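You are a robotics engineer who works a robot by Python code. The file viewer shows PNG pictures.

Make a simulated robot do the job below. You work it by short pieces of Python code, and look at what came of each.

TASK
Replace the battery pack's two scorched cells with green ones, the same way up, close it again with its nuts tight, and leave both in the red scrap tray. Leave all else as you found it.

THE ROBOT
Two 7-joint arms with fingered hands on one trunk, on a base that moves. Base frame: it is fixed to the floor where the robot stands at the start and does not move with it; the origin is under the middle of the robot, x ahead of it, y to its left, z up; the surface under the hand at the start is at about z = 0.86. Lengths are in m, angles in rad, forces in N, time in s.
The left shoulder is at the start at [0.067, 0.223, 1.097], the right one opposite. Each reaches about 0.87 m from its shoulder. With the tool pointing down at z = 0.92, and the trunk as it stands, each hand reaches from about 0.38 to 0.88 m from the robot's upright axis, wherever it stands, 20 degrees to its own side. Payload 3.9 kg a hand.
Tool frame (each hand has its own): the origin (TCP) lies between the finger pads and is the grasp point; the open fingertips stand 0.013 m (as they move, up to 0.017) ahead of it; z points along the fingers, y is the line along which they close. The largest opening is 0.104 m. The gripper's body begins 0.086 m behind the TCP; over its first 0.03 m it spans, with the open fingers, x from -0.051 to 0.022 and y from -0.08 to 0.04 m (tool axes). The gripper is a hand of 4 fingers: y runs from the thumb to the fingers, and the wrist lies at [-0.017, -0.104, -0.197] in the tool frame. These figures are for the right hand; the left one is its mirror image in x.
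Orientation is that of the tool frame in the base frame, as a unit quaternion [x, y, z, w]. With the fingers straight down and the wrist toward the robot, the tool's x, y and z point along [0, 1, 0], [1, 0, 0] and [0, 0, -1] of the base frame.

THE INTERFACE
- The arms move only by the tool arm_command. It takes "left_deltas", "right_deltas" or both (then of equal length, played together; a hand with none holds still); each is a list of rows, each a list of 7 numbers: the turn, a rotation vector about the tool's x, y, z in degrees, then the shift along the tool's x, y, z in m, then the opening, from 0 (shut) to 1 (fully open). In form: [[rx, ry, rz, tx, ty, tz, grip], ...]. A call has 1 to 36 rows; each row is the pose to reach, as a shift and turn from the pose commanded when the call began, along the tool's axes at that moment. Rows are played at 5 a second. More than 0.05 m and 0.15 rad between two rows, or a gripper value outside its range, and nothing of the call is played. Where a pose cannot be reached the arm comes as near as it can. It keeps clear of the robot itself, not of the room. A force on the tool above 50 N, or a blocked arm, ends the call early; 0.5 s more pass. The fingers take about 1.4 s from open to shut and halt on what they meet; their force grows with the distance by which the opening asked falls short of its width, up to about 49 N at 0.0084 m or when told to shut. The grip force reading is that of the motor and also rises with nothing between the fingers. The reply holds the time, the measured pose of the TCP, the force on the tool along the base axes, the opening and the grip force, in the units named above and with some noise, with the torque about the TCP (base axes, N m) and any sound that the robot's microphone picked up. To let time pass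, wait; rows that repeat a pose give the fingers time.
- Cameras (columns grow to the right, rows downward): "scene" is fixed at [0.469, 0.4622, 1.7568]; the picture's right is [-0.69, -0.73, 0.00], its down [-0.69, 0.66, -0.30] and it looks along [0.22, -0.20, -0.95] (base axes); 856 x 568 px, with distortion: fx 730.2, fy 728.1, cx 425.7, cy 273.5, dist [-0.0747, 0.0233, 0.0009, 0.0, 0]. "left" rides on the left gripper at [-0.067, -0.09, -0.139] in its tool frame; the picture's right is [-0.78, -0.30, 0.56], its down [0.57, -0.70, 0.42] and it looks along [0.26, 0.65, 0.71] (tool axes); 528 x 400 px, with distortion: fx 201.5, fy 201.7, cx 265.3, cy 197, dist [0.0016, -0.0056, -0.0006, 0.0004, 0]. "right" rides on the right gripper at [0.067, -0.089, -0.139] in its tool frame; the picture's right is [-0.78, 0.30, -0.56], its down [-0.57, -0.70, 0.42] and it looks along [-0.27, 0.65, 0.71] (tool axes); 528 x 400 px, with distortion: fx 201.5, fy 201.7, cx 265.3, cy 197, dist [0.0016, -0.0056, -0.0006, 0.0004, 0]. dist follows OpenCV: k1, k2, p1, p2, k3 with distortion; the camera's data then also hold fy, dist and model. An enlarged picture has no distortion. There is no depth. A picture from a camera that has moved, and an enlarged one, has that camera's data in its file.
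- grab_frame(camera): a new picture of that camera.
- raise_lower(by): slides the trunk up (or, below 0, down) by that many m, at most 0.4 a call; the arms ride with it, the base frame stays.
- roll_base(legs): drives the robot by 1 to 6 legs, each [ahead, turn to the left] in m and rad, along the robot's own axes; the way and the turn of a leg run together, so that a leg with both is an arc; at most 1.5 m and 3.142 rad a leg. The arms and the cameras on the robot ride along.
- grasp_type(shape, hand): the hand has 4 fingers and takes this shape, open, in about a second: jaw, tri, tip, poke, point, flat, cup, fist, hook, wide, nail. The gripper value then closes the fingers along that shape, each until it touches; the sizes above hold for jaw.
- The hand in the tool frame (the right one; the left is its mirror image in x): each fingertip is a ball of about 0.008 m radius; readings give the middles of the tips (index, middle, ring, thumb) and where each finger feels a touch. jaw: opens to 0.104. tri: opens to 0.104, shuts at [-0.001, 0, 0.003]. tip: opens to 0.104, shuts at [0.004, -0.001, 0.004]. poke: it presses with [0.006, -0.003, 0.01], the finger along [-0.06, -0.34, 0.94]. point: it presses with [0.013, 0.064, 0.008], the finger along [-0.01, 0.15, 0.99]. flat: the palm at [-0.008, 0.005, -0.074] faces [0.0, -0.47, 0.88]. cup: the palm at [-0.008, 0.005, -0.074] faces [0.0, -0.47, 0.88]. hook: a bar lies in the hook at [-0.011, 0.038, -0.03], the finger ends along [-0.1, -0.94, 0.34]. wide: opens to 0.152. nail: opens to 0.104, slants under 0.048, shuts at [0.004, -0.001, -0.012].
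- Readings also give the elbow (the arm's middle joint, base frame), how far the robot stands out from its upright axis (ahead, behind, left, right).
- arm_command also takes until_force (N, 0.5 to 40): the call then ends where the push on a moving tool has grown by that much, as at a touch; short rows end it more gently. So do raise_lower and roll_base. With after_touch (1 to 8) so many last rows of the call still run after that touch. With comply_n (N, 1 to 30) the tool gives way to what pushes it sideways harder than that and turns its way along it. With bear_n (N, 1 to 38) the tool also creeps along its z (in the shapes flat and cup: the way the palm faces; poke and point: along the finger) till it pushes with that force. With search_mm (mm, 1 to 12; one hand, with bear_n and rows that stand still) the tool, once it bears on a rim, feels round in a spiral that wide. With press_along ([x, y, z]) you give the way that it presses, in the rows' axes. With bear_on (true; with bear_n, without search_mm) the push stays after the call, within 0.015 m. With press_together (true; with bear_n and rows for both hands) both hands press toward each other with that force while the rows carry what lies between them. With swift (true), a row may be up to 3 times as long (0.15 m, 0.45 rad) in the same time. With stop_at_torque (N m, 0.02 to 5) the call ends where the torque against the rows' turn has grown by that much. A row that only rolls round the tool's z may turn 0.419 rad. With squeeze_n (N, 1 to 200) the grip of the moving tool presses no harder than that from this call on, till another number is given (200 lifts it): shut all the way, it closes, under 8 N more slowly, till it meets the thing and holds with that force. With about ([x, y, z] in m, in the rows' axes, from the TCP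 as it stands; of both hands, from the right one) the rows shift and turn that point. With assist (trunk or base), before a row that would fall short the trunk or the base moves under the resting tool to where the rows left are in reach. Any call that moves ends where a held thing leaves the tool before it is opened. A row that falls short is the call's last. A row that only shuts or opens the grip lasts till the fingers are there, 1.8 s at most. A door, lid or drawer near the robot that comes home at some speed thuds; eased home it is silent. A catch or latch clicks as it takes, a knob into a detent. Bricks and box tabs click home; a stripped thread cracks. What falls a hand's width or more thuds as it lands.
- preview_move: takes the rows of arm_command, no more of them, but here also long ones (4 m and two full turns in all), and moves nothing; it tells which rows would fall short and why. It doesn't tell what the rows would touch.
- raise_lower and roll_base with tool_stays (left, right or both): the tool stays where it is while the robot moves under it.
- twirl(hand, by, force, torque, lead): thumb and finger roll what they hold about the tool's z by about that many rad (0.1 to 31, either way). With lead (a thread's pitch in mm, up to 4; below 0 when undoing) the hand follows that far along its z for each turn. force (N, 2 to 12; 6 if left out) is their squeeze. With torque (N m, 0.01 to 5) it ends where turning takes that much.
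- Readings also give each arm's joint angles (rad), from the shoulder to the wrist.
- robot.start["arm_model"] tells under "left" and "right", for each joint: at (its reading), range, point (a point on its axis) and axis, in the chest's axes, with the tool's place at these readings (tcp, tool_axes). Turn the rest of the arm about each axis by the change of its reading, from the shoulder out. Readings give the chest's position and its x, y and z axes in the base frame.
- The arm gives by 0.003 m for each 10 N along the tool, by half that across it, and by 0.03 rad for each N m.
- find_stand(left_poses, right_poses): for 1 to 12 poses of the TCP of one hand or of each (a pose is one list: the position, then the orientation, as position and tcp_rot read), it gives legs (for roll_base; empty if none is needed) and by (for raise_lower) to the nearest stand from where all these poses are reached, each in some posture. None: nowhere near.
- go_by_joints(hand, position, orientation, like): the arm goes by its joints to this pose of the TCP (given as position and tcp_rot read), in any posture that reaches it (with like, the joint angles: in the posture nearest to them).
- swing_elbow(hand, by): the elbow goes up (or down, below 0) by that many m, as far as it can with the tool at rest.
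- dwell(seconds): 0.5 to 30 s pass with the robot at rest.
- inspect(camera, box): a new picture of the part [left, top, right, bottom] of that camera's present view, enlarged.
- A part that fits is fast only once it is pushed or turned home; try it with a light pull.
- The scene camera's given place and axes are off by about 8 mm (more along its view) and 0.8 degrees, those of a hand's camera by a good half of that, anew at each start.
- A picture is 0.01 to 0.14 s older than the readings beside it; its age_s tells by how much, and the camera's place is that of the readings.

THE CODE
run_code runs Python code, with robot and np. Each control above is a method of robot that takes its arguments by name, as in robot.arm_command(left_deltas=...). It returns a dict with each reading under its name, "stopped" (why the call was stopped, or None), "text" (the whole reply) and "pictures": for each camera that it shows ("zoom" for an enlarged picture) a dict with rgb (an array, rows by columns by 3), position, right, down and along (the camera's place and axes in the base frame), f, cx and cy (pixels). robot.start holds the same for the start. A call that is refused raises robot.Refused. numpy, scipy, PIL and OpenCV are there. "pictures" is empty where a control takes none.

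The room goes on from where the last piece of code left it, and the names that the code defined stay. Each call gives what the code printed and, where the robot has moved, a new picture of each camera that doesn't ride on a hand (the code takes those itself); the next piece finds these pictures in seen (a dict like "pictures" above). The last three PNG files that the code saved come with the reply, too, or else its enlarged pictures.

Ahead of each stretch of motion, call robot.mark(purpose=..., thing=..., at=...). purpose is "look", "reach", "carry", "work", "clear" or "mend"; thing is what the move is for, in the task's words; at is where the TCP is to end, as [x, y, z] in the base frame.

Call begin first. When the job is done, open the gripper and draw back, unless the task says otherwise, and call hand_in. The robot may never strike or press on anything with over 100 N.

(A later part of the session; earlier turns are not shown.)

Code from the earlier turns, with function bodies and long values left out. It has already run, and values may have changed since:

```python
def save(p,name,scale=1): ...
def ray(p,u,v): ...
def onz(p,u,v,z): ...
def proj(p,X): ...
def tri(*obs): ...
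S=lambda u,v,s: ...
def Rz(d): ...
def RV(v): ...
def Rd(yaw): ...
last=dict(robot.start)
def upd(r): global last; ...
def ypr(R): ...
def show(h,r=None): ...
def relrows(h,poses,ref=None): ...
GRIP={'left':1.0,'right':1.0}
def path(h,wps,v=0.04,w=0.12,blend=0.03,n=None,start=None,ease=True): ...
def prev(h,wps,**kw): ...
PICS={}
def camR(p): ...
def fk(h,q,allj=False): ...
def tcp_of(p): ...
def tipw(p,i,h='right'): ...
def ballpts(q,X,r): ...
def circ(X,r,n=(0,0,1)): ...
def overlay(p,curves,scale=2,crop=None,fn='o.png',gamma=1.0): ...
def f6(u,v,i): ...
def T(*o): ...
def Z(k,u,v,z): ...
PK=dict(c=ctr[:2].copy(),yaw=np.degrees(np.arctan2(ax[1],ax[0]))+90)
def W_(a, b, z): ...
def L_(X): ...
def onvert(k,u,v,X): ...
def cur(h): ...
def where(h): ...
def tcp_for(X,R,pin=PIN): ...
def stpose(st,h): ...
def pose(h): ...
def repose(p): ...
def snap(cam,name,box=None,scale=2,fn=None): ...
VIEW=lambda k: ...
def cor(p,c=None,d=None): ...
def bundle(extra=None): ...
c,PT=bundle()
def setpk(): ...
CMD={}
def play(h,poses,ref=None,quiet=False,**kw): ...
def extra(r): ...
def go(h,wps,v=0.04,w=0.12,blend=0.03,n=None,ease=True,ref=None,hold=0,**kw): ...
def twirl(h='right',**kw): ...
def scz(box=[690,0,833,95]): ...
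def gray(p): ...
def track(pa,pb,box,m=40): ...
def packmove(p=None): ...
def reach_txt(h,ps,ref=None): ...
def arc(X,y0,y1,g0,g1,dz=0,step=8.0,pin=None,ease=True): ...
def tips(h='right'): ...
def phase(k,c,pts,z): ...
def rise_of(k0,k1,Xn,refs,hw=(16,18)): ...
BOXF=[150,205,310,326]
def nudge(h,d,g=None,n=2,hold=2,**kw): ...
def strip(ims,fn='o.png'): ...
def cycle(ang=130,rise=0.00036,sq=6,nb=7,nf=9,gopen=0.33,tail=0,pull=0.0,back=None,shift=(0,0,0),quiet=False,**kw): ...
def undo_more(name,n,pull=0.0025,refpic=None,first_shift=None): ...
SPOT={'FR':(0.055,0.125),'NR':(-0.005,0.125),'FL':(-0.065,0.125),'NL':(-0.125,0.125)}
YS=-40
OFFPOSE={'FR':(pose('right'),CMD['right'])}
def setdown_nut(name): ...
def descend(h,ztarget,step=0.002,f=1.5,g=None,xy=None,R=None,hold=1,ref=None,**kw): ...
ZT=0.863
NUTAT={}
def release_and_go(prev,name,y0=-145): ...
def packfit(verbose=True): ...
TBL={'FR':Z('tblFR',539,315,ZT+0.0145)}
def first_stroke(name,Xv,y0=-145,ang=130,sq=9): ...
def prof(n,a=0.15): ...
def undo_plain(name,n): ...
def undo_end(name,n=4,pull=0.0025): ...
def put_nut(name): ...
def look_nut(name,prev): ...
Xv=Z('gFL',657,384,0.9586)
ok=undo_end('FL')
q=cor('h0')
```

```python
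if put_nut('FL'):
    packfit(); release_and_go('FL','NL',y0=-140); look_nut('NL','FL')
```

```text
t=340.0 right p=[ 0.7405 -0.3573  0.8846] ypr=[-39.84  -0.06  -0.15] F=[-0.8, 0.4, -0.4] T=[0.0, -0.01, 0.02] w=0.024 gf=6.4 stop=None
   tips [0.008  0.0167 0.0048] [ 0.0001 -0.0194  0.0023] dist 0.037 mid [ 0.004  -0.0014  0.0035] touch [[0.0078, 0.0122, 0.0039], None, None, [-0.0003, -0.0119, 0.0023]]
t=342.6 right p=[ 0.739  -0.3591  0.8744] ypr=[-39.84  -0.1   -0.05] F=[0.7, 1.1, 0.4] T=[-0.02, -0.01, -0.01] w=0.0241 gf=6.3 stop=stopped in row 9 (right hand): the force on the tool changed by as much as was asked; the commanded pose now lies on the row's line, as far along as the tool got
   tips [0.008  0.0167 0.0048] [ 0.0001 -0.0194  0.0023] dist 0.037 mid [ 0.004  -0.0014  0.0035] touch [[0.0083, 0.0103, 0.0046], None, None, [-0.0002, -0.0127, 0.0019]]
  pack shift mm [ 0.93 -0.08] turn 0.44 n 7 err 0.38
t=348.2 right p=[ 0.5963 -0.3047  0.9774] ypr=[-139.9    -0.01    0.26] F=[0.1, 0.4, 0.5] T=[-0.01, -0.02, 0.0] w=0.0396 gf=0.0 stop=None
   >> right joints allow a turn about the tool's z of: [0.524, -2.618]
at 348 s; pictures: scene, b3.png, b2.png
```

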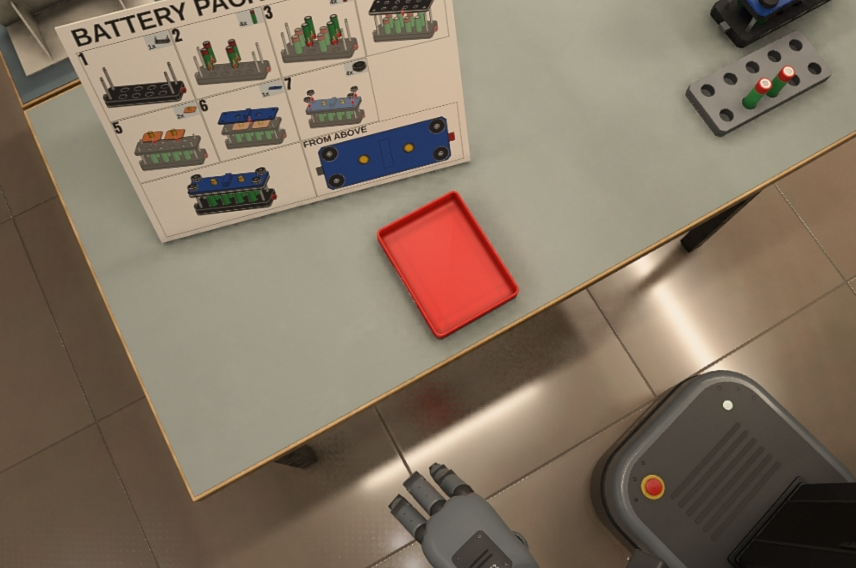

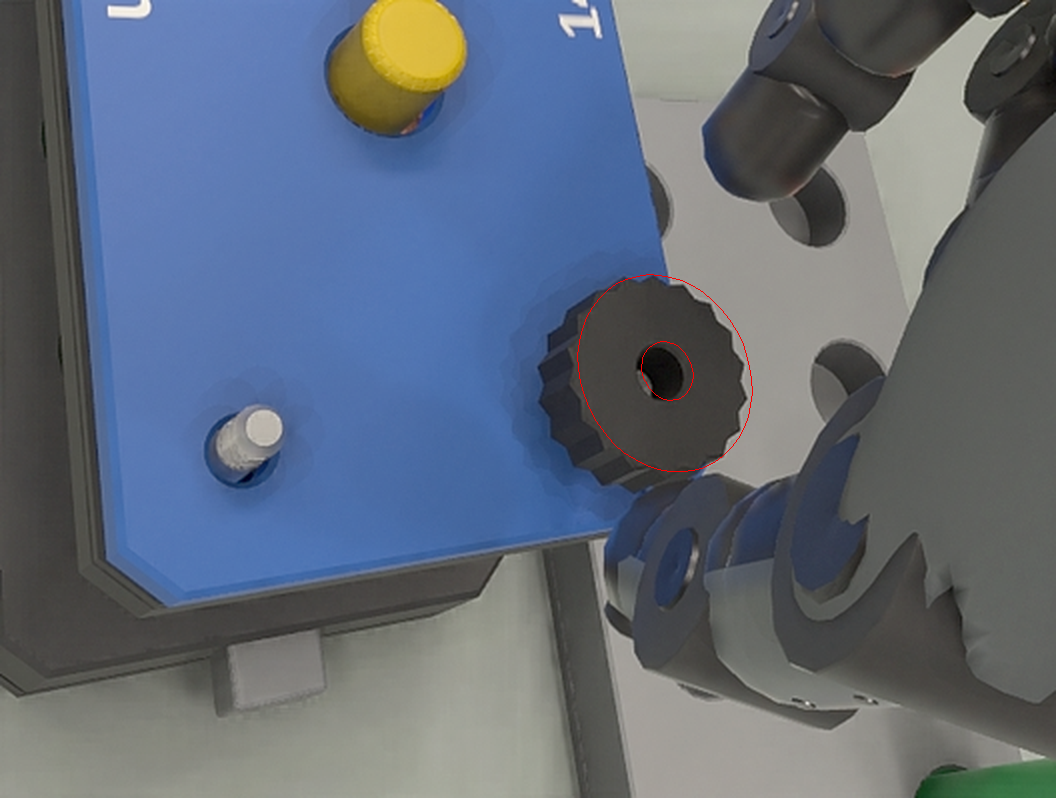

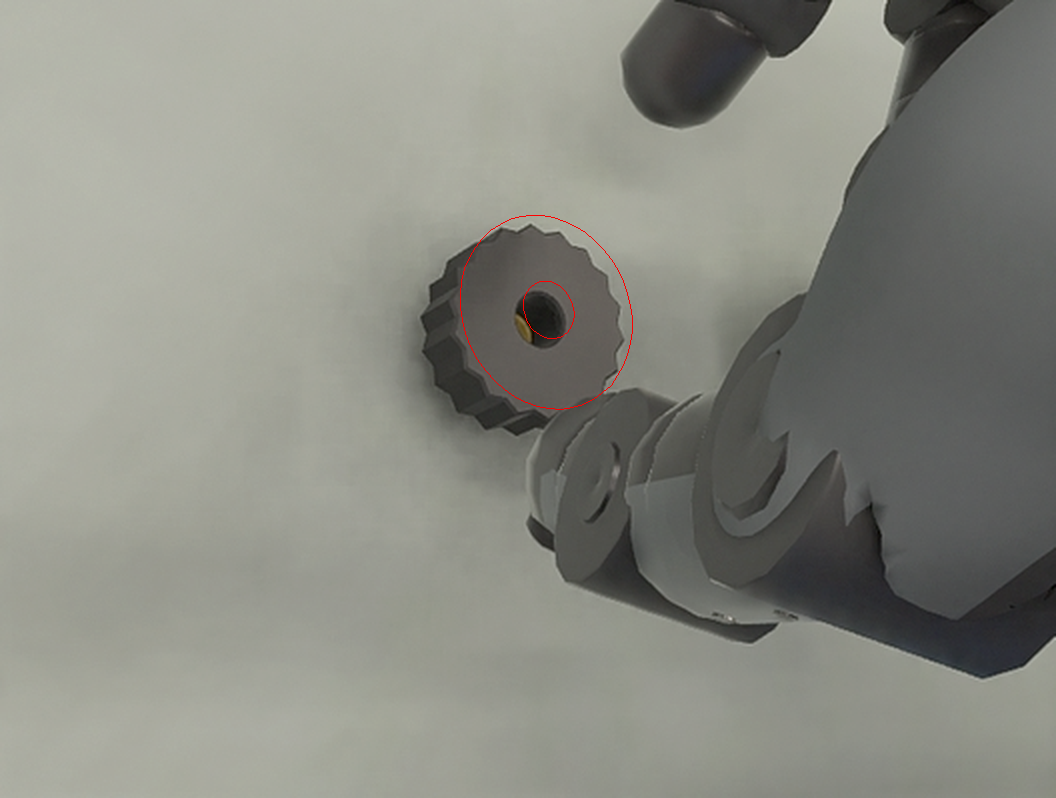

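```python
TBL['FL']=Z('tblFL',541,319,ZT+0.0145)
Xv=Z('gNL',661,373,0.9586); print(Xv,PT['NL'])
first_stroke('NL',(Xv+PT['NL'])/2,y0=-140)
if not last['stopped']:
    undo_plain('NL',3); tips()
    snap('right','s2NL',[218,200,306,266],scale=0)
    strip([overlay(k+'NL',[],scale=2,crop=(130,60,400,320),fn=None,gamma=0.6) for k in('s0','s1','s2')]); packfit()
```

```text
[ 0.5988 -0.3072  0.9586] [ 0.5978 -0.3072  0.9586]
t=351.8 right p=[ 0.5959 -0.3049  0.958 ] ypr=[-140.31   -0.04   -0.36] F=[0.9, -2.0, 0.9] T=[-0.03, 0.0, -0.01] w=0.0182 gf=9.2 stop=None
   >> left_mean force: [-0.19, 0.23, -0.06] | right_mean force: [0.02, -0.46, -0.07] | right_touch: [[0.007, 0.0105, 0.0037], -, -, [0.0012, -0.0118, 0.0034]] | right joints allow a turn about the tool's z of: [3.491, -2.618]
   tips [0.0085 0.0156 0.0038] [ 0.     -0.0184  0.0028] dist 0.0351 mid [ 0.0043 -0.0014  0.0033] touch [[0.007, 0.0105, 0.0037], None, None, [0.0012, -0.0118, 0.0034]]
t=356.2 right p=[ 0.597  -0.311   0.9591] ypr=[-10.23   0.01   0.16] F=[-1.1, -0.5, -0.2] T=[0.0, -0.01, -0.02] w=0.018 gf=9.2 stop=None
   >> left_mean force: [0.11, 0.05, -0.08] | right_mean force: [-1.77, -0.86, -0.4] | right_touch: [[0.0069, 0.0115, 0.0047], -, -, [0.0009, -0.0114, 0.003]] | right joints allow a turn about the tool's z of: [2.793, -0.349]
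   tips [0.0085 0.0156 0.0038] [ 0.     -0.0184  0.0028] dist 0.0351 mid [ 0.0043 -0.0014  0.0033] touch [[0.0069, 0.0115, 0.0047], None, None, [0.0009, -0.0114, 0.003]]
  pack shift mm [0.67 0.36] turn 0.53 n 7 err 0.1
t=362.3 right p=[ 0.5977 -0.3102  0.9605] ypr=[-9.98 -0.1  -0.24] F=[-0.5, -2.5, -0.3] T=[0.03, 0.0, -0.02] w=0.0223 gf=6.4 stop=None
t=368.8 right p=[ 0.5974 -0.3102  0.9604] ypr=[-10.14   0.34   0.13] F=[-1.1, -2.8, 1.4] T=[0.04, -0.02, -0.04] w=0.0217 gf=5.8 stop=None
t=374.9 right p=[ 0.5966 -0.3111  0.9587] ypr=[-9.82 -0.06  0.25] F=[-0.7, 0.6, -1.0] T=[0.02, 0.01, -0.04] w=0.0232 gf=5.8 stop=None
   tips [0.0076 0.018  0.0044] [-0.0001 -0.018   0.0034] dist 0.0368 mid [0.0037 0.     0.0039] touch [[0.007, 0.0119, 0.0044], None, None, [-0.0005, -0.011, 0.0034]]
  pack shift mm [0.67 0.37] turn 0.54 n 7 err 0.11
at 375 s; pictures: scene, o.png
```

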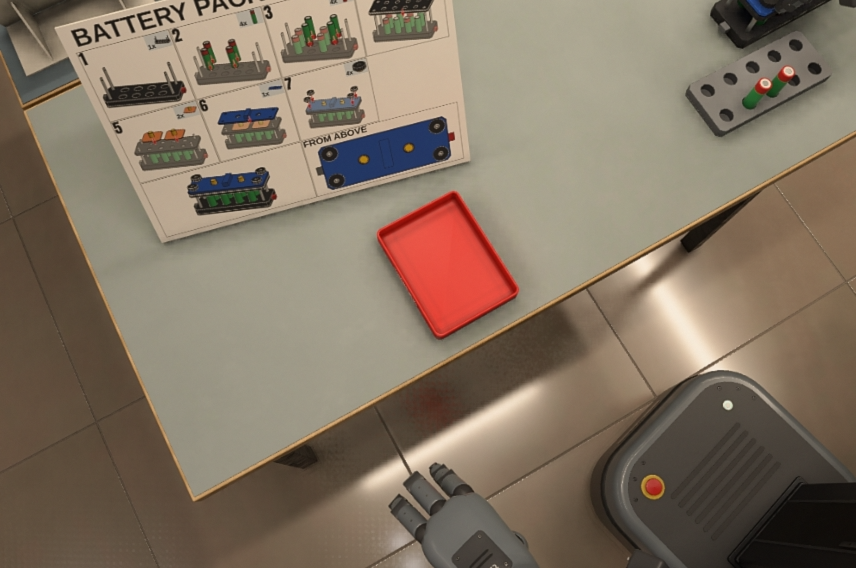

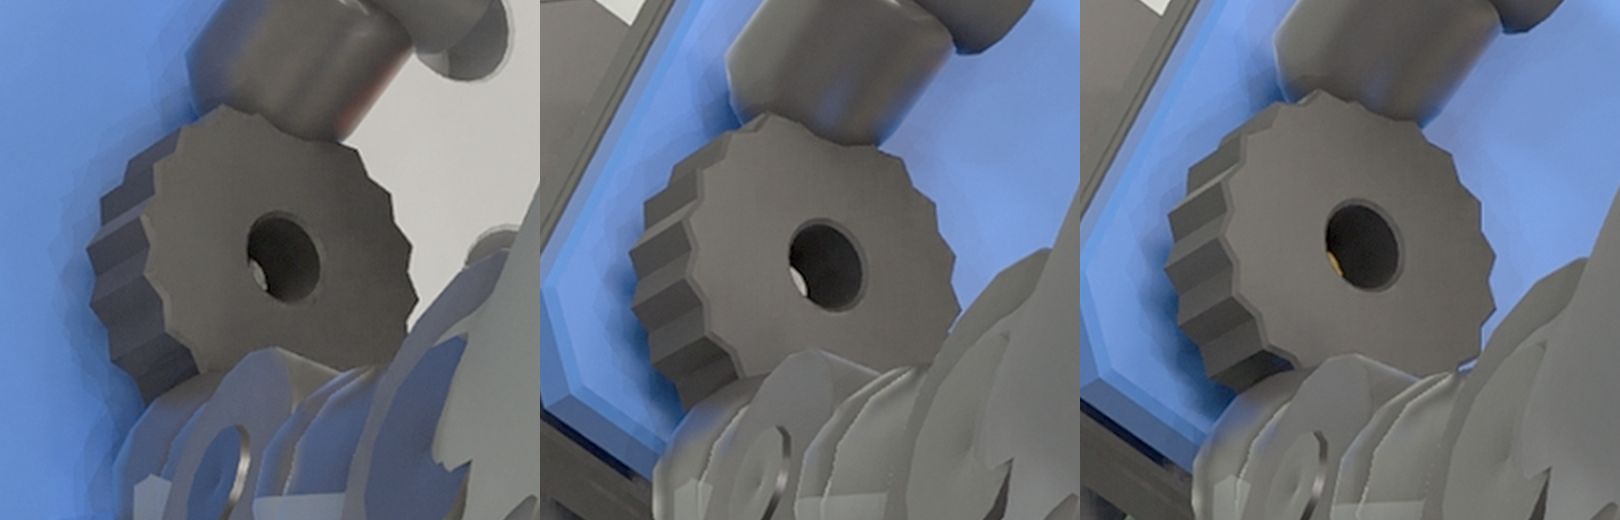

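```python
undo_plain('NL',9); ok=undo_end('NL'); print(ok); packfit()
snap('right','h0',BOXF,scale=0);q=cor('h0');overlay('h0',[(q,circ(PT['NL']+[0,0,dz],0.0037),c) for dz,c in((0.005,'red'),(0.0075,'lime'))],fn='b3.png',gamma=0.7);
if ok: print(put_nut('NL'))
snap('right','h1')
```

```text
t=380.7 right p=[ 0.5961 -0.3107  0.9593] ypr=[-10.14   0.03   0.32] F=[1.0, 0.6, -1.0] T=[0.03, -0.02, 0.0] w=0.0232 gf=5.7 stop=None
t=386.8 right p=[ 0.5964 -0.3108  0.9616] ypr=[-10.07   0.01   0.16] F=[1.5, 0.5, 1.9] T=[0.01, 0.0, -0.03] w=0.0229 gf=5.8 stop=None
t=393.0 right p=[ 0.596  -0.31    0.9598] ypr=[-9.82  0.09  0.07] F=[-1.0, 0.8, 0.1] T=[0.0, 0.0, -0.01] w=0.0257 gf=6.5 stop=None
t=399.3 right p=[ 0.5983 -0.3115  0.9614] ypr=[-9.98  0.03  0.32] F=[1.3, 1.2, 1.5] T=[0.03, 0.02, -0.05] w=0.0198 gf=6.0 stop=None
t=405.6 right p=[ 0.5987 -0.3104  0.9606] ypr=[-9.82 -0.24  0.1 ] F=[0.6, -0.3, 0.2] T=[0.02, 0.0, -0.05] w=0.0241 gf=5.6 stop=None
t=411.9 right p=[ 0.5967 -0.3105  0.9603] ypr=[-10.23   0.01   0.16] F=[-0.8, -0.9, 0.9] T=[-0.01, -0.02, -0.05] w=0.0206 gf=5.7 stop=None
t=418.1 right p=[ 0.5978 -0.3105  0.9624] ypr=[-10.14   0.01   0.16] F=[0.1, -1.2, -0.3] T=[0.03, -0.01, -0.02] w=0.0218 gf=5.7 stop=None
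t=424.2 right p=[ 0.5964 -0.3099  0.9613] ypr=[-10.14   0.15  -0.18] F=[-1.1, 0.3, 1.0] T=[0.01, -0.03, 0.0] w=0.0235 gf=6.0 stop=None
t=430.6 right p=[ 0.5978 -0.309   0.9633] ypr=[-9.98  0.01  0.16] F=[1.0, -0.2, 0.5] T=[-0.02, 0.02, -0.03] w=0.0193 gf=6.2 stop=None
t=436.8 right p=[ 0.5981 -0.3091  0.9662] ypr=[-10.23   0.01   0.16] F=[0.8, 0.5, -0.2] T=[0.0, 0.02, -0.04] w=0.0186 gf=5.9 stop=None
   mean [-0.29, 0.05, 0.04]   tips [0.0079 0.0173 0.0053] [-0.0005 -0.0182  0.003 ] dist 0.0366 mid [ 0.0037 -0.0005  0.0042] touch [[0.0084, 0.0128, 0.0041], None, None, [-0.0008, -0.0112, 0.0024]]
free at 1820
True
  pack shift mm [0.78 0.3 ] turn 0.69 n 7 err 0.35
t=440.1 right p=[ 0.7487 -0.2962  0.8827] ypr=[-39.95   0.     0.  ] F=[0.6, -0.2, 0.0] T=[-0.03, -0.01, 0.02] w=0.0197 gf=5.8 stop=None
   tips [0.0081 0.0157 0.0041] [-0.0004 -0.0187  0.0028] dist 0.0355 mid [ 0.0038 -0.0015  0.0034] touch [[0.0081, 0.0106, 0.0039], None, None, [0.001, -0.0122, 0.0035]]
t=441.8 right p=[ 0.751  -0.2966  0.8742] ypr=[-39.95   0.05  -0.1 ] F=[-0.6, -0.1, 0.6] T=[-0.01, 0.0, 0.0] w=0.0181 gf=5.9 stop=None
   tips [0.0081 0.0157 0.0041] [-0.0004 -0.0187  0.0028] dist 0.0355 mid [ 0.0038 -0.0015  0.0034] touch [[0.0083, 0.0104, 0.004], None, None, [0.0002, -0.0125, 0.0024]]
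True
at 442 s; pictures: scene, b3.png, h1.png
```

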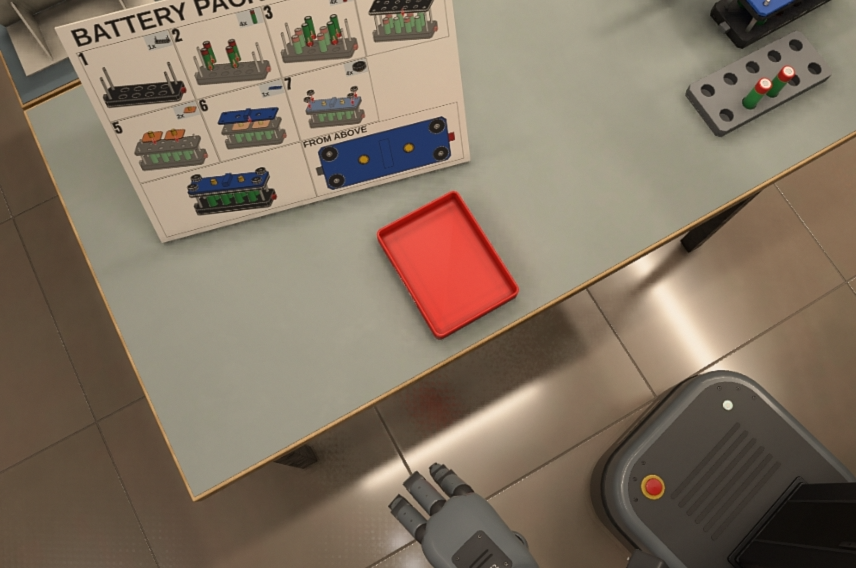

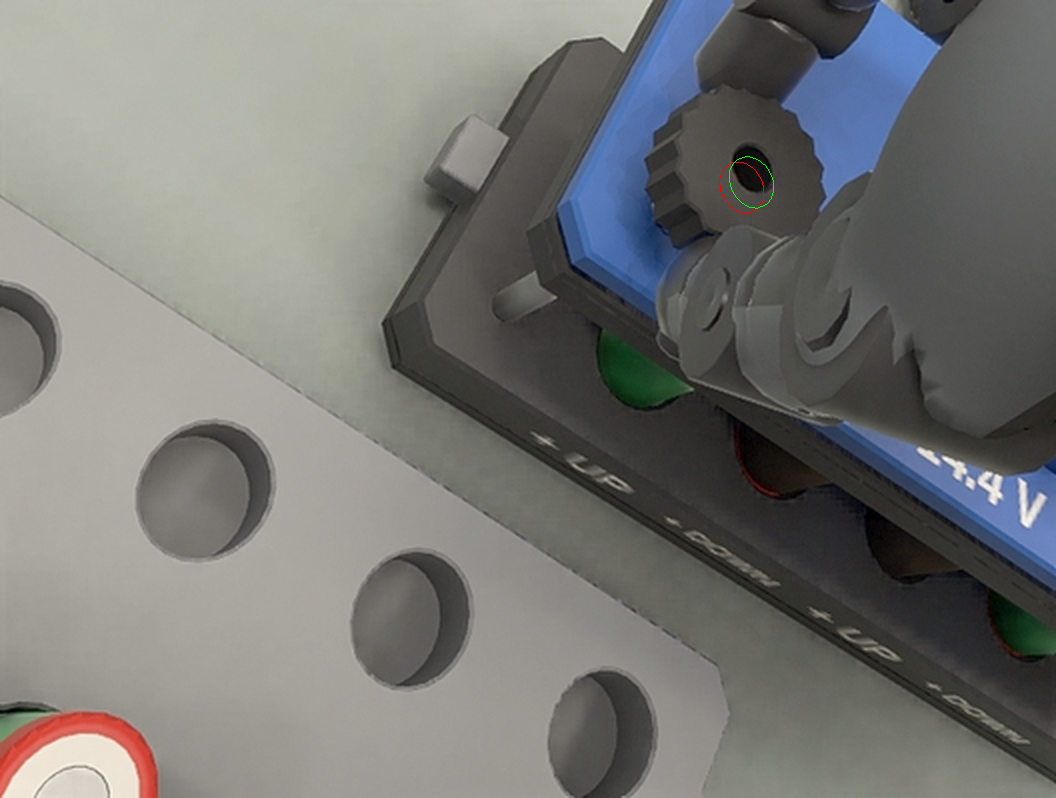

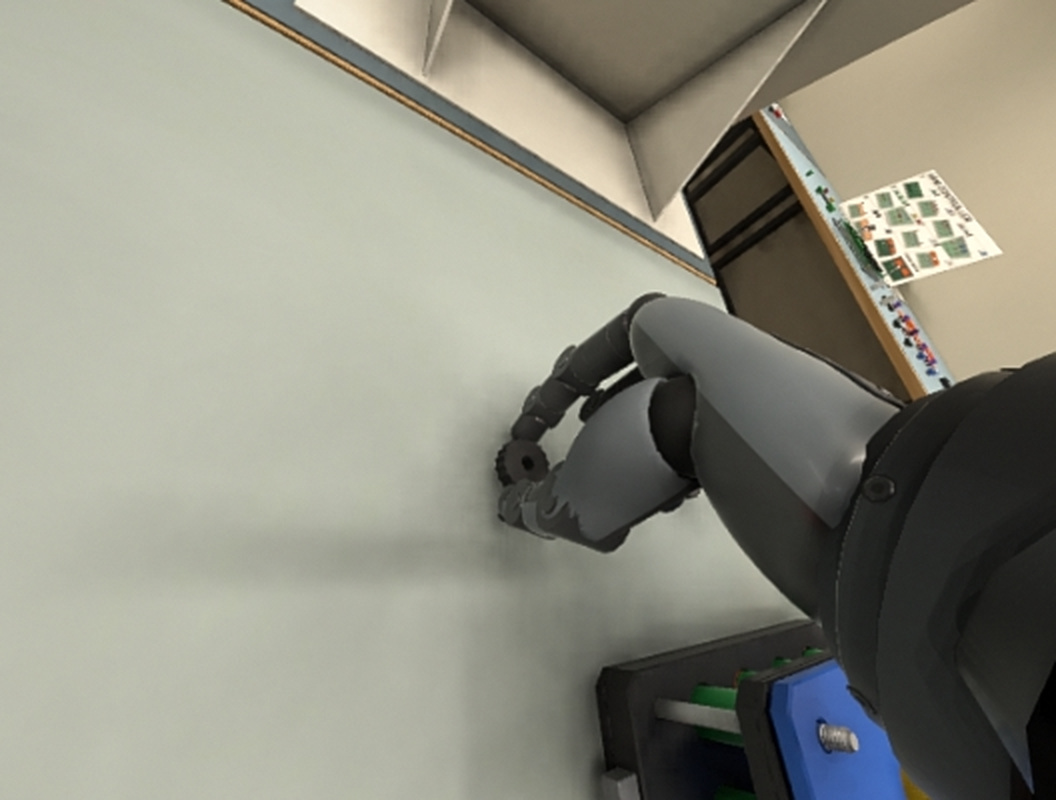

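```python
snap('right','h2',[292,305,424,400],scale=0); overlay('h2',[],fn='b3.png',gamma=0.6)
release_and_go('NL',None); show('right')
q=cor('tblNL');P,R,tp=NUTAT['NL'];Xp=P+R@((tp[0]+tp[3])/2);Xp[2]=ZT+0.0145
overlay('tblNL',[(q,circ(Xp,r),'red') for r in(0.0125,0.0037)],fn='b2.png',gamma=0.7);
```

```text
t=443.9 right p=[ 0.7492 -0.2969  0.9036] ypr=[-39.95   0.     0.  ] F=[-1.1, 0.0, -0.2] T=[0.0, 0.01, 0.02] w=0.0372 gf=0.1 stop=None
at 444 s; pictures: scene, b3.png, b2.png
```

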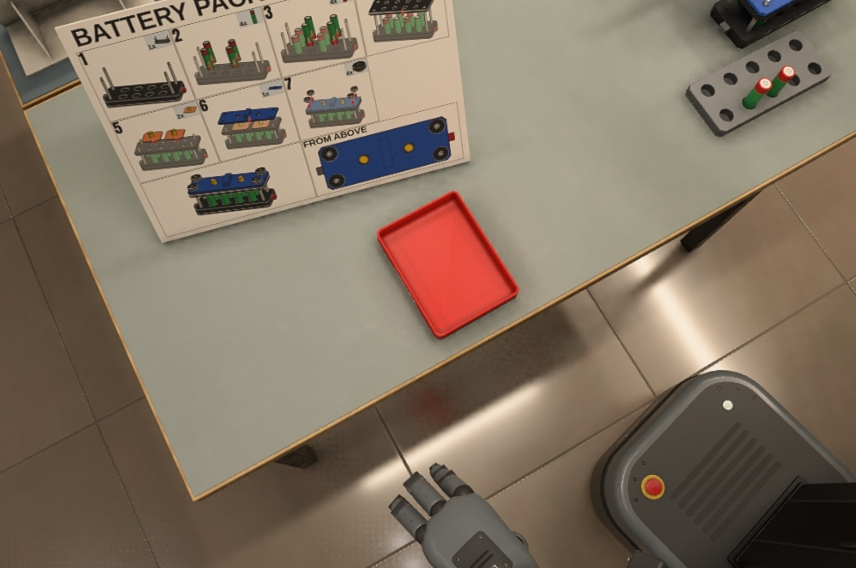

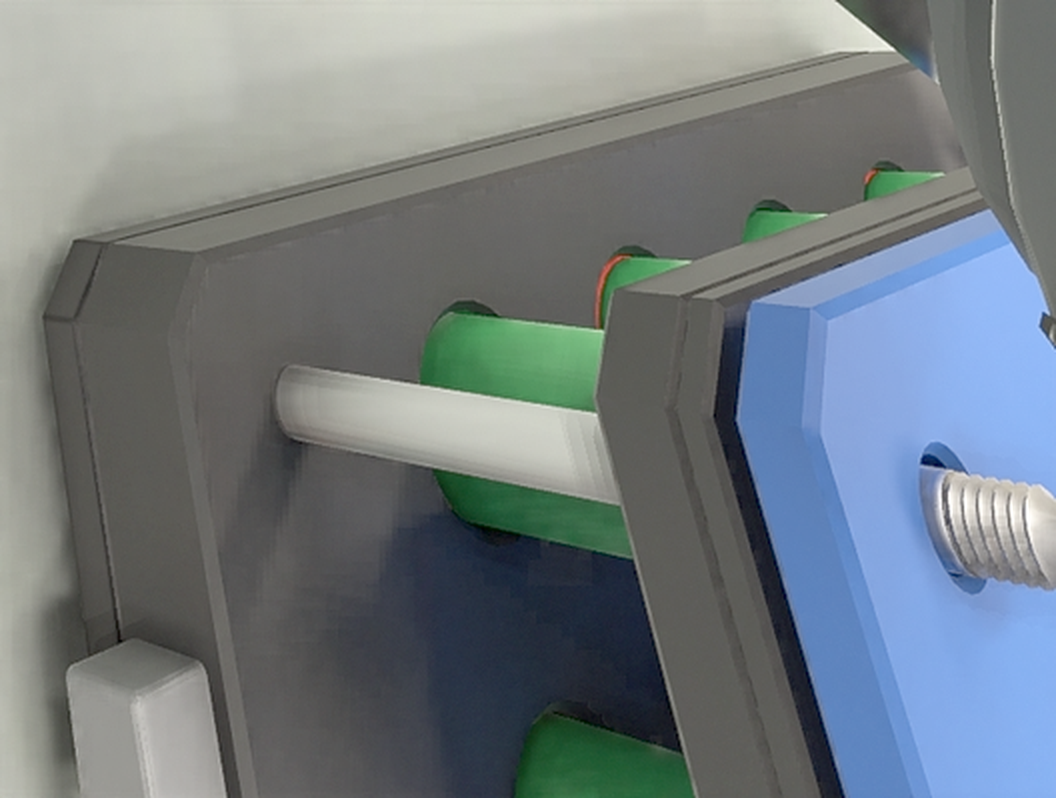

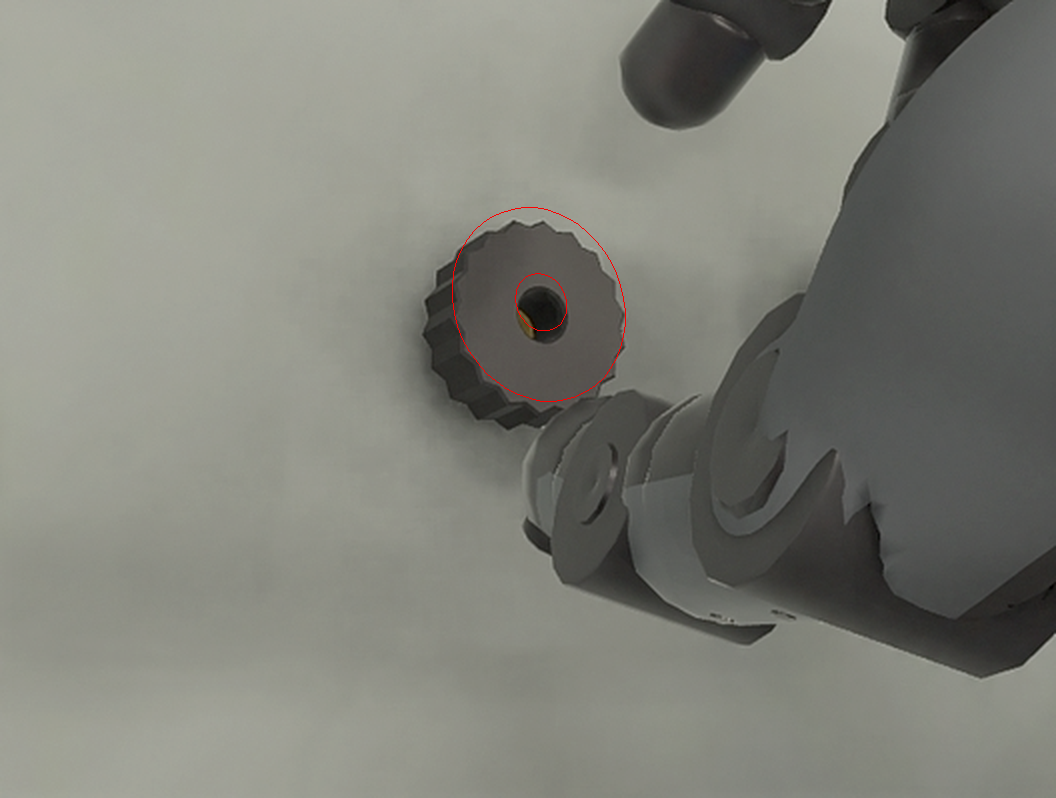

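```python
TBL['NL']=Z('tblNL',542,314,ZT+0.0145); packfit()
q=cor('h2')
pts=dict(basebot=(44,316),basemid=(77,320),basetop=(170,358),holdbot=(595,400),holdmid=(672,412),holdtop=(713,418),lidbot=(736,420),lidtop=(806,432),lidtop2=(820,432))
pts['basetop']=(172,362)
for base in ((-0.094,0.032),):
    X=W_(*base,0)
    for n,(u,v) in pts.items(): print(n,np.round(onvert('h2',u,v,X),4))
print(L_(Z('h2',44,316,0.863)),L_(Z('h2',74,241,0.863)))
print(L_(Z('h2',300,403,0.879)),L_(Z('h2',958,518,0.9425)),L_(Z('h2',958,518,0.9445)))
print(L_(Z('g0',152,354,0.9435)),L_(Z('g0',108,413,0.9435)),L_(Z('g0',255,468,0.9435)))
print([np.linalg.norm(Z('g0',*a,0.9435)-Z('g0',*b,0.9435)) for a,b in (((252,432),(256,505)),((215,470),(290,468)))])
```

```text
pack shift mm [0.77 0.29] turn 0.68 n 7 err 0.34
basebot [0.8635 0.0018]
basemid [0.8687 0.0019]
basetop [0.8823 0.0002]
holdbot [0.9277 0.002 ]
holdmid [0.934 0.002]
holdtop [0.9372 0.0021]
lidbot [0.9389 0.0022]
lidtop [0.9439 0.0021]
lidtop2 [0.9449 0.0022]
[-0.0931  0.0336  0.863 ] [-0.0873  0.0395  0.863 ]
[-0.0738  0.0242  0.879 ] [-0.0742  0.0249  0.9425] [-0.0781  0.026   0.9445]
[0.097  0.0302 0.9435] [0.0914 0.0361 0.9435] [0.082  0.0216 0.9435]
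[np.float64(0.008239899123467564), np.float64(0.008503285450362313)]
at 444 s; pictures: 243_zoom.png
```

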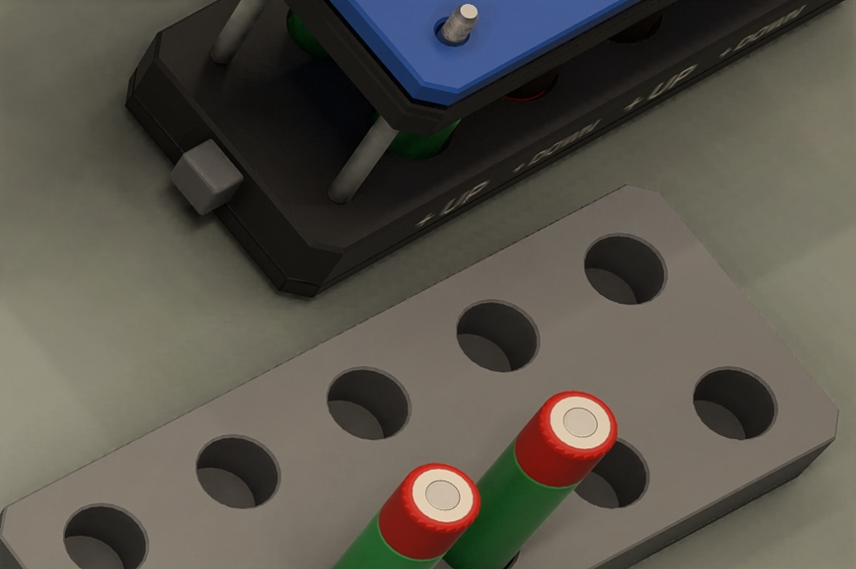

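```python
def toolray(k,u,v,s=2):
    q=cor(k);o,d=ray(q,*S(u,v,s));P,R=tcp_of(q['raw']);return R.T@(o-P),R.T@d
def onx(k,u,v,x,s=2):
    o,d=toolray(k,u,v,s);return o+d*(x-o[0])/d[0]
for k,th,ix in (('a3',(627,665),(746,84)),('g0',(675,567),(785,18)),('a1p',(617,718),None),('f0',(452,573),(528,143))):
    t=PICS[k]['state']['right_fingertips']
    print(k,'thumb tip',t[3],'pin',onx(k,*th,0.009),onx(k,*th,0.007))
    if ix: print('   index tip',t[0],'pin',onx(k,*ix,t[0][0]+0.008),onx(k,*ix,t[0][0]+0.010))
strip([overlay('a0',[],scale=8,crop=(225,255,300,325),fn=None,gamma=0.6),overlay('zr0',[],scale=3,crop=(0,0,200,186),fn=None,gamma=0.6)])
```

```text
a3 thumb tip [-0.0003, -0.0292, 0.0022] pin [ 0.009  -0.0389 -0.017 ] [ 0.007  -0.037  -0.0126]
   index tip [0.0087, 0.0273, 0.0054] pin [ 0.0167  0.0387 -0.0065] [ 0.0187  0.0335 -0.012 ]
g0 thumb tip [0.0003, -0.0275, 0.0031] pin [ 0.009  -0.0372 -0.0173] [ 0.007  -0.0352 -0.0129]
   index tip [0.0091, 0.0263, 0.0039] pin [ 0.0171  0.0343 -0.0092] [ 0.0191  0.0292 -0.0146]
a1p thumb tip [0.0002, -0.0397, 0.0023] pin [ 0.009  -0.0456 -0.0169] [ 0.007  -0.0439 -0.0125]
f0 thumb tip [0.0008, -0.02, 0.0023] pin [ 0.009  -0.0289 -0.015 ] [ 0.007  -0.0266 -0.0105]
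   index tip [0.0082, 0.0182, 0.0041] pin [ 0.0162  0.0282 -0.0074] [ 0.0182  0.0234 -0.0128]
at 444 s; pictures: o.png
```

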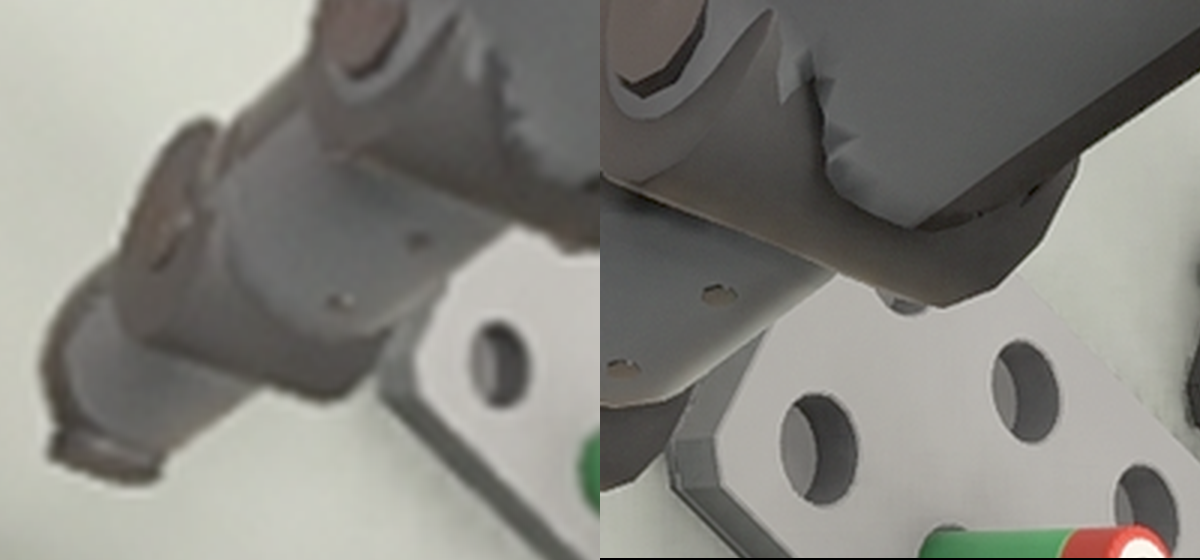

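```python
robot.mark(purpose='reach',thing='lid, bus plates and holder plate',at=list(map(float,W_(0,0,0.9395))))
r=upd(robot.grasp_type(shape='tri',hand='right')); GRIP['right']=1.0; print(r['right_fingertips'],r['right_gripper_width'])
def Rt(yaw,pitch=0,roll=0): return Rd(yaw)@RV([pitch,0,0])@RV([0,roll,0])
RG=Rt(PK['yaw'],-1.0)
print('tip heights',[(RG@np.array(t))[2] for t in ([0.012,0.046,0.0038],[0,-0.046,0.0018])])
P,R=pose('right')
go('right',[([*P[:2],0.995],Rd(-32),0.97),(W_(0,0,0.995),RG,0.95),(W_(0,0,0.968),RG,0.95)],blend=0.025,hold=1)
tips(); print(last['right_fingertips'])
snap('right','i0',[110,150,374,350],scale=0)
def outline(z,L=0.094,Wd=0.038,c=0.006,W=None):
    W=W or W_
    return np.array([W(a,b,z) for a,b in((-L+c,-Wd),(L-c,-Wd),(L,-Wd+c),(L,Wd-c),(L-c,Wd),(-L+c,Wd),(-L,Wd-c),(-L,-Wd+c),(-L+c,-Wd))])
def posts(q,z=0.9537,col='red'): return [(q,circ(W_(a,b,z),0.002),col) for a in(-.08,.08) for b in(-.024,.024)]
q=cor('i0');overlay('i0',[(q,outline(0.9438),'red')]+posts(q)+[(q,circ(PT[n],0.007),'red') for n in('k1','k2')],fn='b3.png',gamma=0.7);
```

```text
[[0.0122, 0.0568, 0.0031], [-0.0106, 0.0551, 0.0051], [-0.0302, -0.0063, -0.055], [-0.001, -0.06, 0.001]] 0.0936
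tip heights [np.float64(-0.0029966105454792462), np.float64(-0.0026025365473965464)]
t=447.4 right p=[ 0.6037 -0.3895  0.9691] ypr=[-12.59  -0.77   0.41] F=[0.1, -0.5, -0.3] T=[0.01, 0.06, 0.0] w=0.0939 gf=0.0 stop=None
   >> right joints allow a turn about the tool's z of: [2.443, -0.175]
   tips [0.0122 0.0556 0.0041] [ 0.0007 -0.0578  0.0003] dist 0.114 mid [ 0.0065 -0.0011  0.0022] touch None
[[0.0122, 0.0556, 0.0041], [-0.0106, 0.0562, 0.0042], [-0.0302, -0.0063, -0.055], [0.0007, -0.0578, 0.0003]]
at 447 s; pictures: scene, b3.png
```

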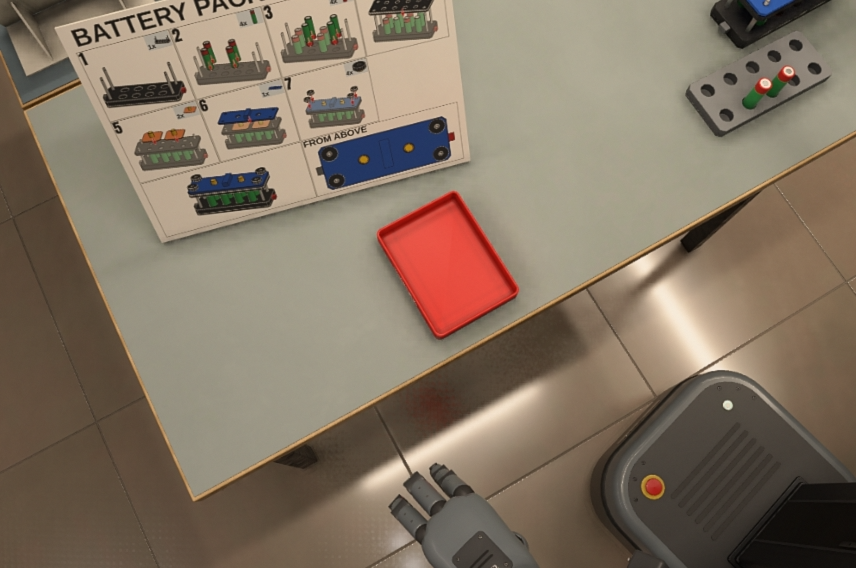

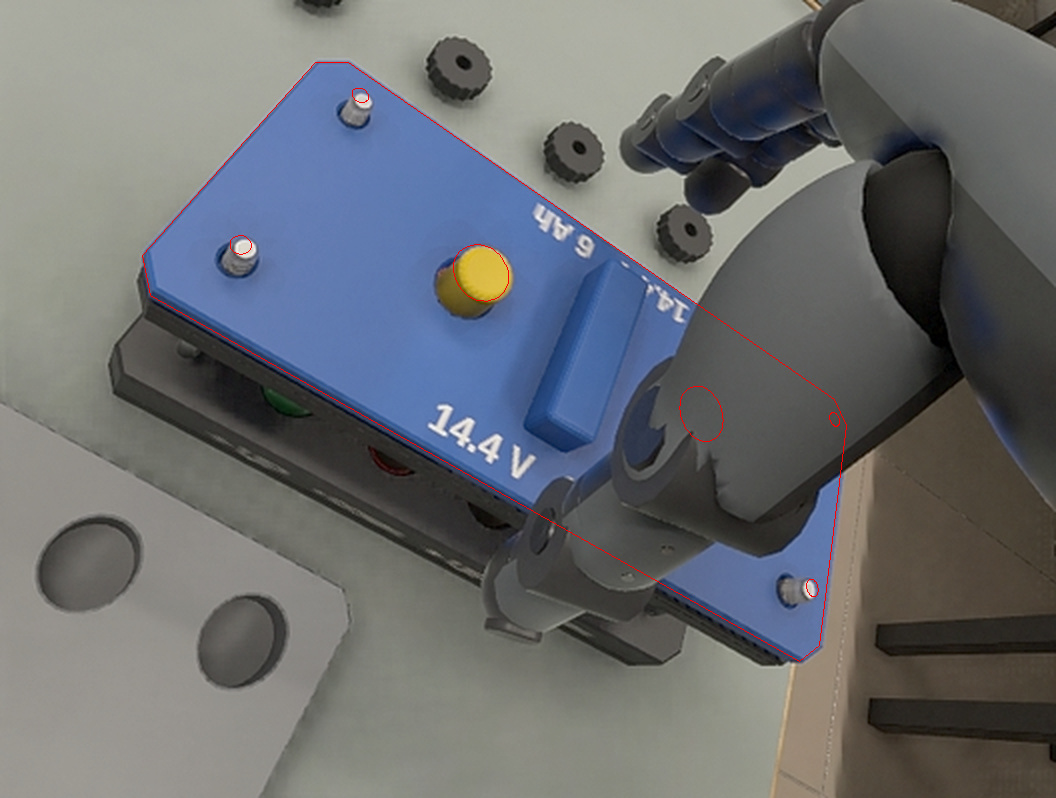

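```python
Pg=W_(0.0005,0.0007,0.938)
go('right',[(Pg+[0,0,0.012],RG,0.90),(Pg,RG,0.84)],n=5,blend=0.004,hold=1)
P,R=pose('right'); print(L_(P),[L_(P+R@np.array(t)) for t in np.array(last['right_fingertips'])[[0,1,3]]])
```

```text
t=449.1 right p=[ 0.603  -0.3901  0.9379] ypr=[-12.02  -0.86  -0.4 ] F=[0.5, 0.3, 0.2] T=[0.0, -0.02, 0.0] w=0.0898 gf=5.4 stop=None
   >> right_touch: [-, -, -, [0.0011, -0.0375, -0.0056]] | right joints allow a turn about the tool's z of: [2.618, -0.175]
[ 0.0003 -0.0007  0.9379] [array([-0.011 ,  0.0461,  0.933 ]), array([0.0107, 0.049 , 0.933 ]), array([ 0.0008, -0.0483,  0.933 ])]
at 449 s; pictures: scene
```

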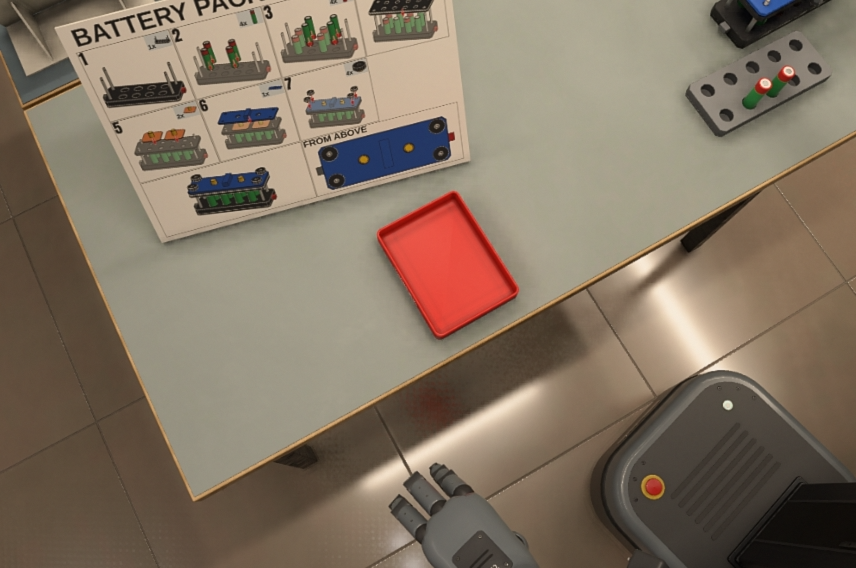

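```python
print(last['right_fingertips'],last['right_touch'])
snap('right','i1',[190,160,330,340],scale=0);q=cor('i1')
overlay('i1',[(q,ballpts(q,tipw(q,i),0.0078),'cyan') for i in(0,1,3)],fn='b3.png',gamma=0.6);
snap('right','i2',[200,255,300,330],scale=0);overlay('i2',[],fn='b2.png',gamma=0.6);
packfit()
```

```text
[[0.0111, 0.0468, 0.0055], [-0.0106, 0.0496, 0.0057], [-0.0296, -0.0071, -0.0588], [-0.0003, -0.0477, 0.0042]] [None, None, None, [0.0011, -0.0375, -0.0056]]
  pack shift mm [0.69 0.36] turn 0.6 n 7 err 0.12
at 449 s; pictures: b3.png, b2.png
```

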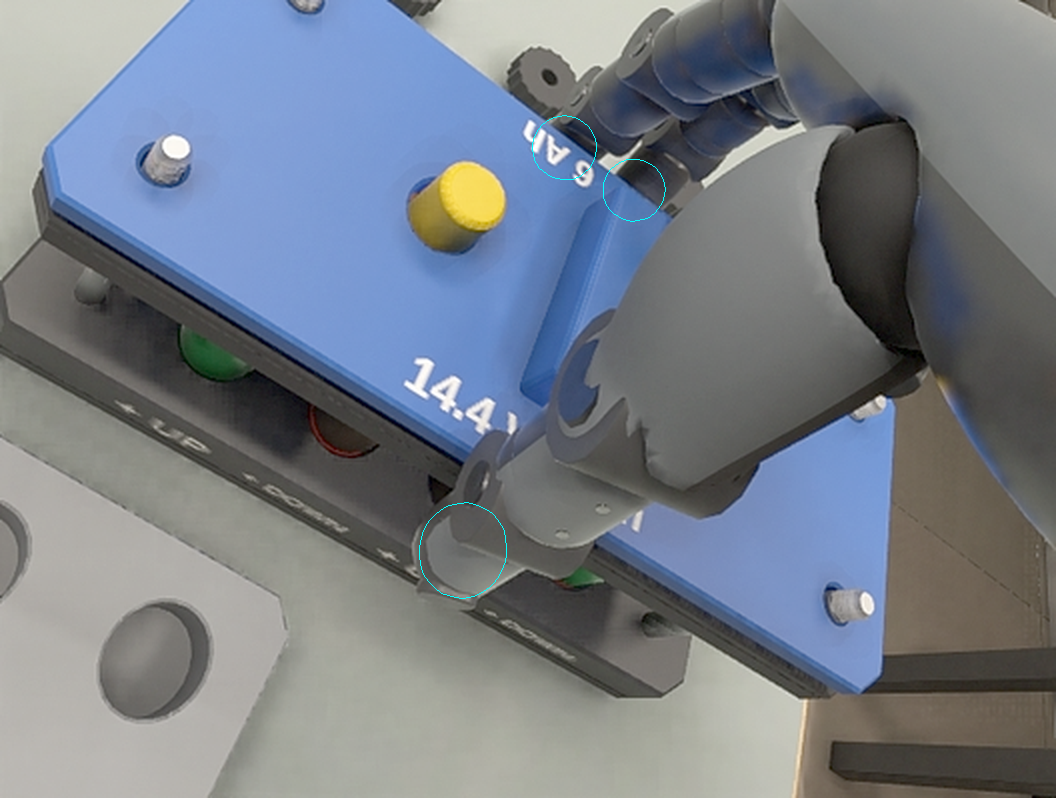

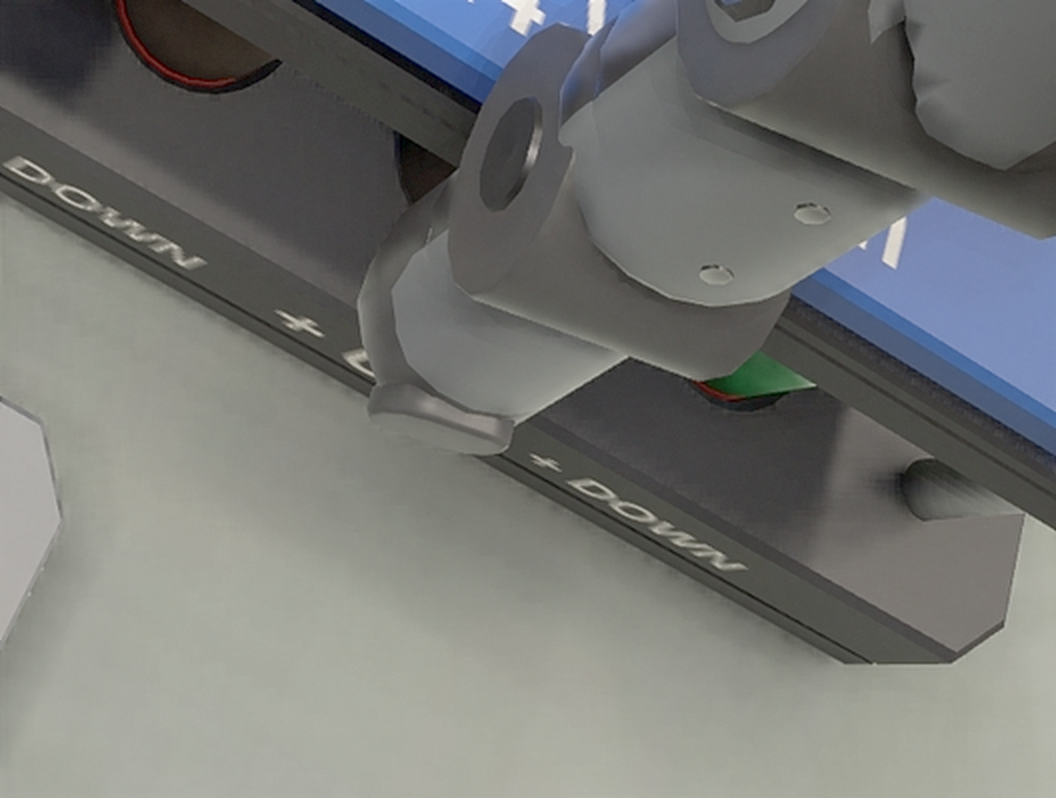

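```python
print('thumb pin',onx('i2',512,153,0.009),onx('i2',512,153,0.007))
Pg=W_(0.0005,0.0,0.9405)
play('right',[(CMD['right'][0],RG,0.89),(Pg,RG,0.86),(Pg,RG,0.0),(Pg,RG,0.0),(Pg,RG,0.0)],ref=CMD['right'],squeeze_n=25)
def tips3():
    P,R=pose('right'); print('  tcp',L_(P),'tips',[L_(P+R@np.array(t)) for t in np.array(last['right_fingertips'])[[0,1,3]]]); print('  touch',[None if t is None else L_(P+R@np.array(t)) for t in last.get('right_touch') or []])
tips3()
snap('right','i3',[130,160,330,340],scale=0);overlay('i3',[],fn='b3.png',gamma=0.6); packfit()
```

```text
thumb pin [ 0.009  -0.0428 -0.0124] [ 0.007  -0.041  -0.0079]
t=451.4 right p=[ 0.6034 -0.3895  0.9457] ypr=[-12.34  -1.63   0.01] F=[0.3, -0.3, 7.3] T=[-0.03, -0.17, -0.08] w=0.0628 gf=25.5 stop=None
   >> left_mean force: [0.05, -0.26, -0.17] | right_mean force: [0.56, -0.19, 2.48] | right_touch: [[0.0119, 0.0392, -0.0062], [-0.0134, 0.0379, 0.0109], -, [-0.0003, -0.0361, 0.0017]] | right joints allow a turn about the tool's z of: [2.618, -0.175]
  tcp [-0.0004 -0.0003  0.9457] tips [array([-0.0104,  0.0396,  0.9422]), array([0.0104, 0.0392, 0.9438]), array([ 0.0007, -0.0419,  0.9414])]
  touch [array([-0.0123,  0.0386,  0.953 ]), array([0.013 , 0.0379, 0.9359]), None, array([-0.    , -0.0364,  0.943 ])]
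  pack shift mm [0.79 0.33] turn 0.62 n 7 err 0.24
at 451 s; pictures: scene, b3.png
```

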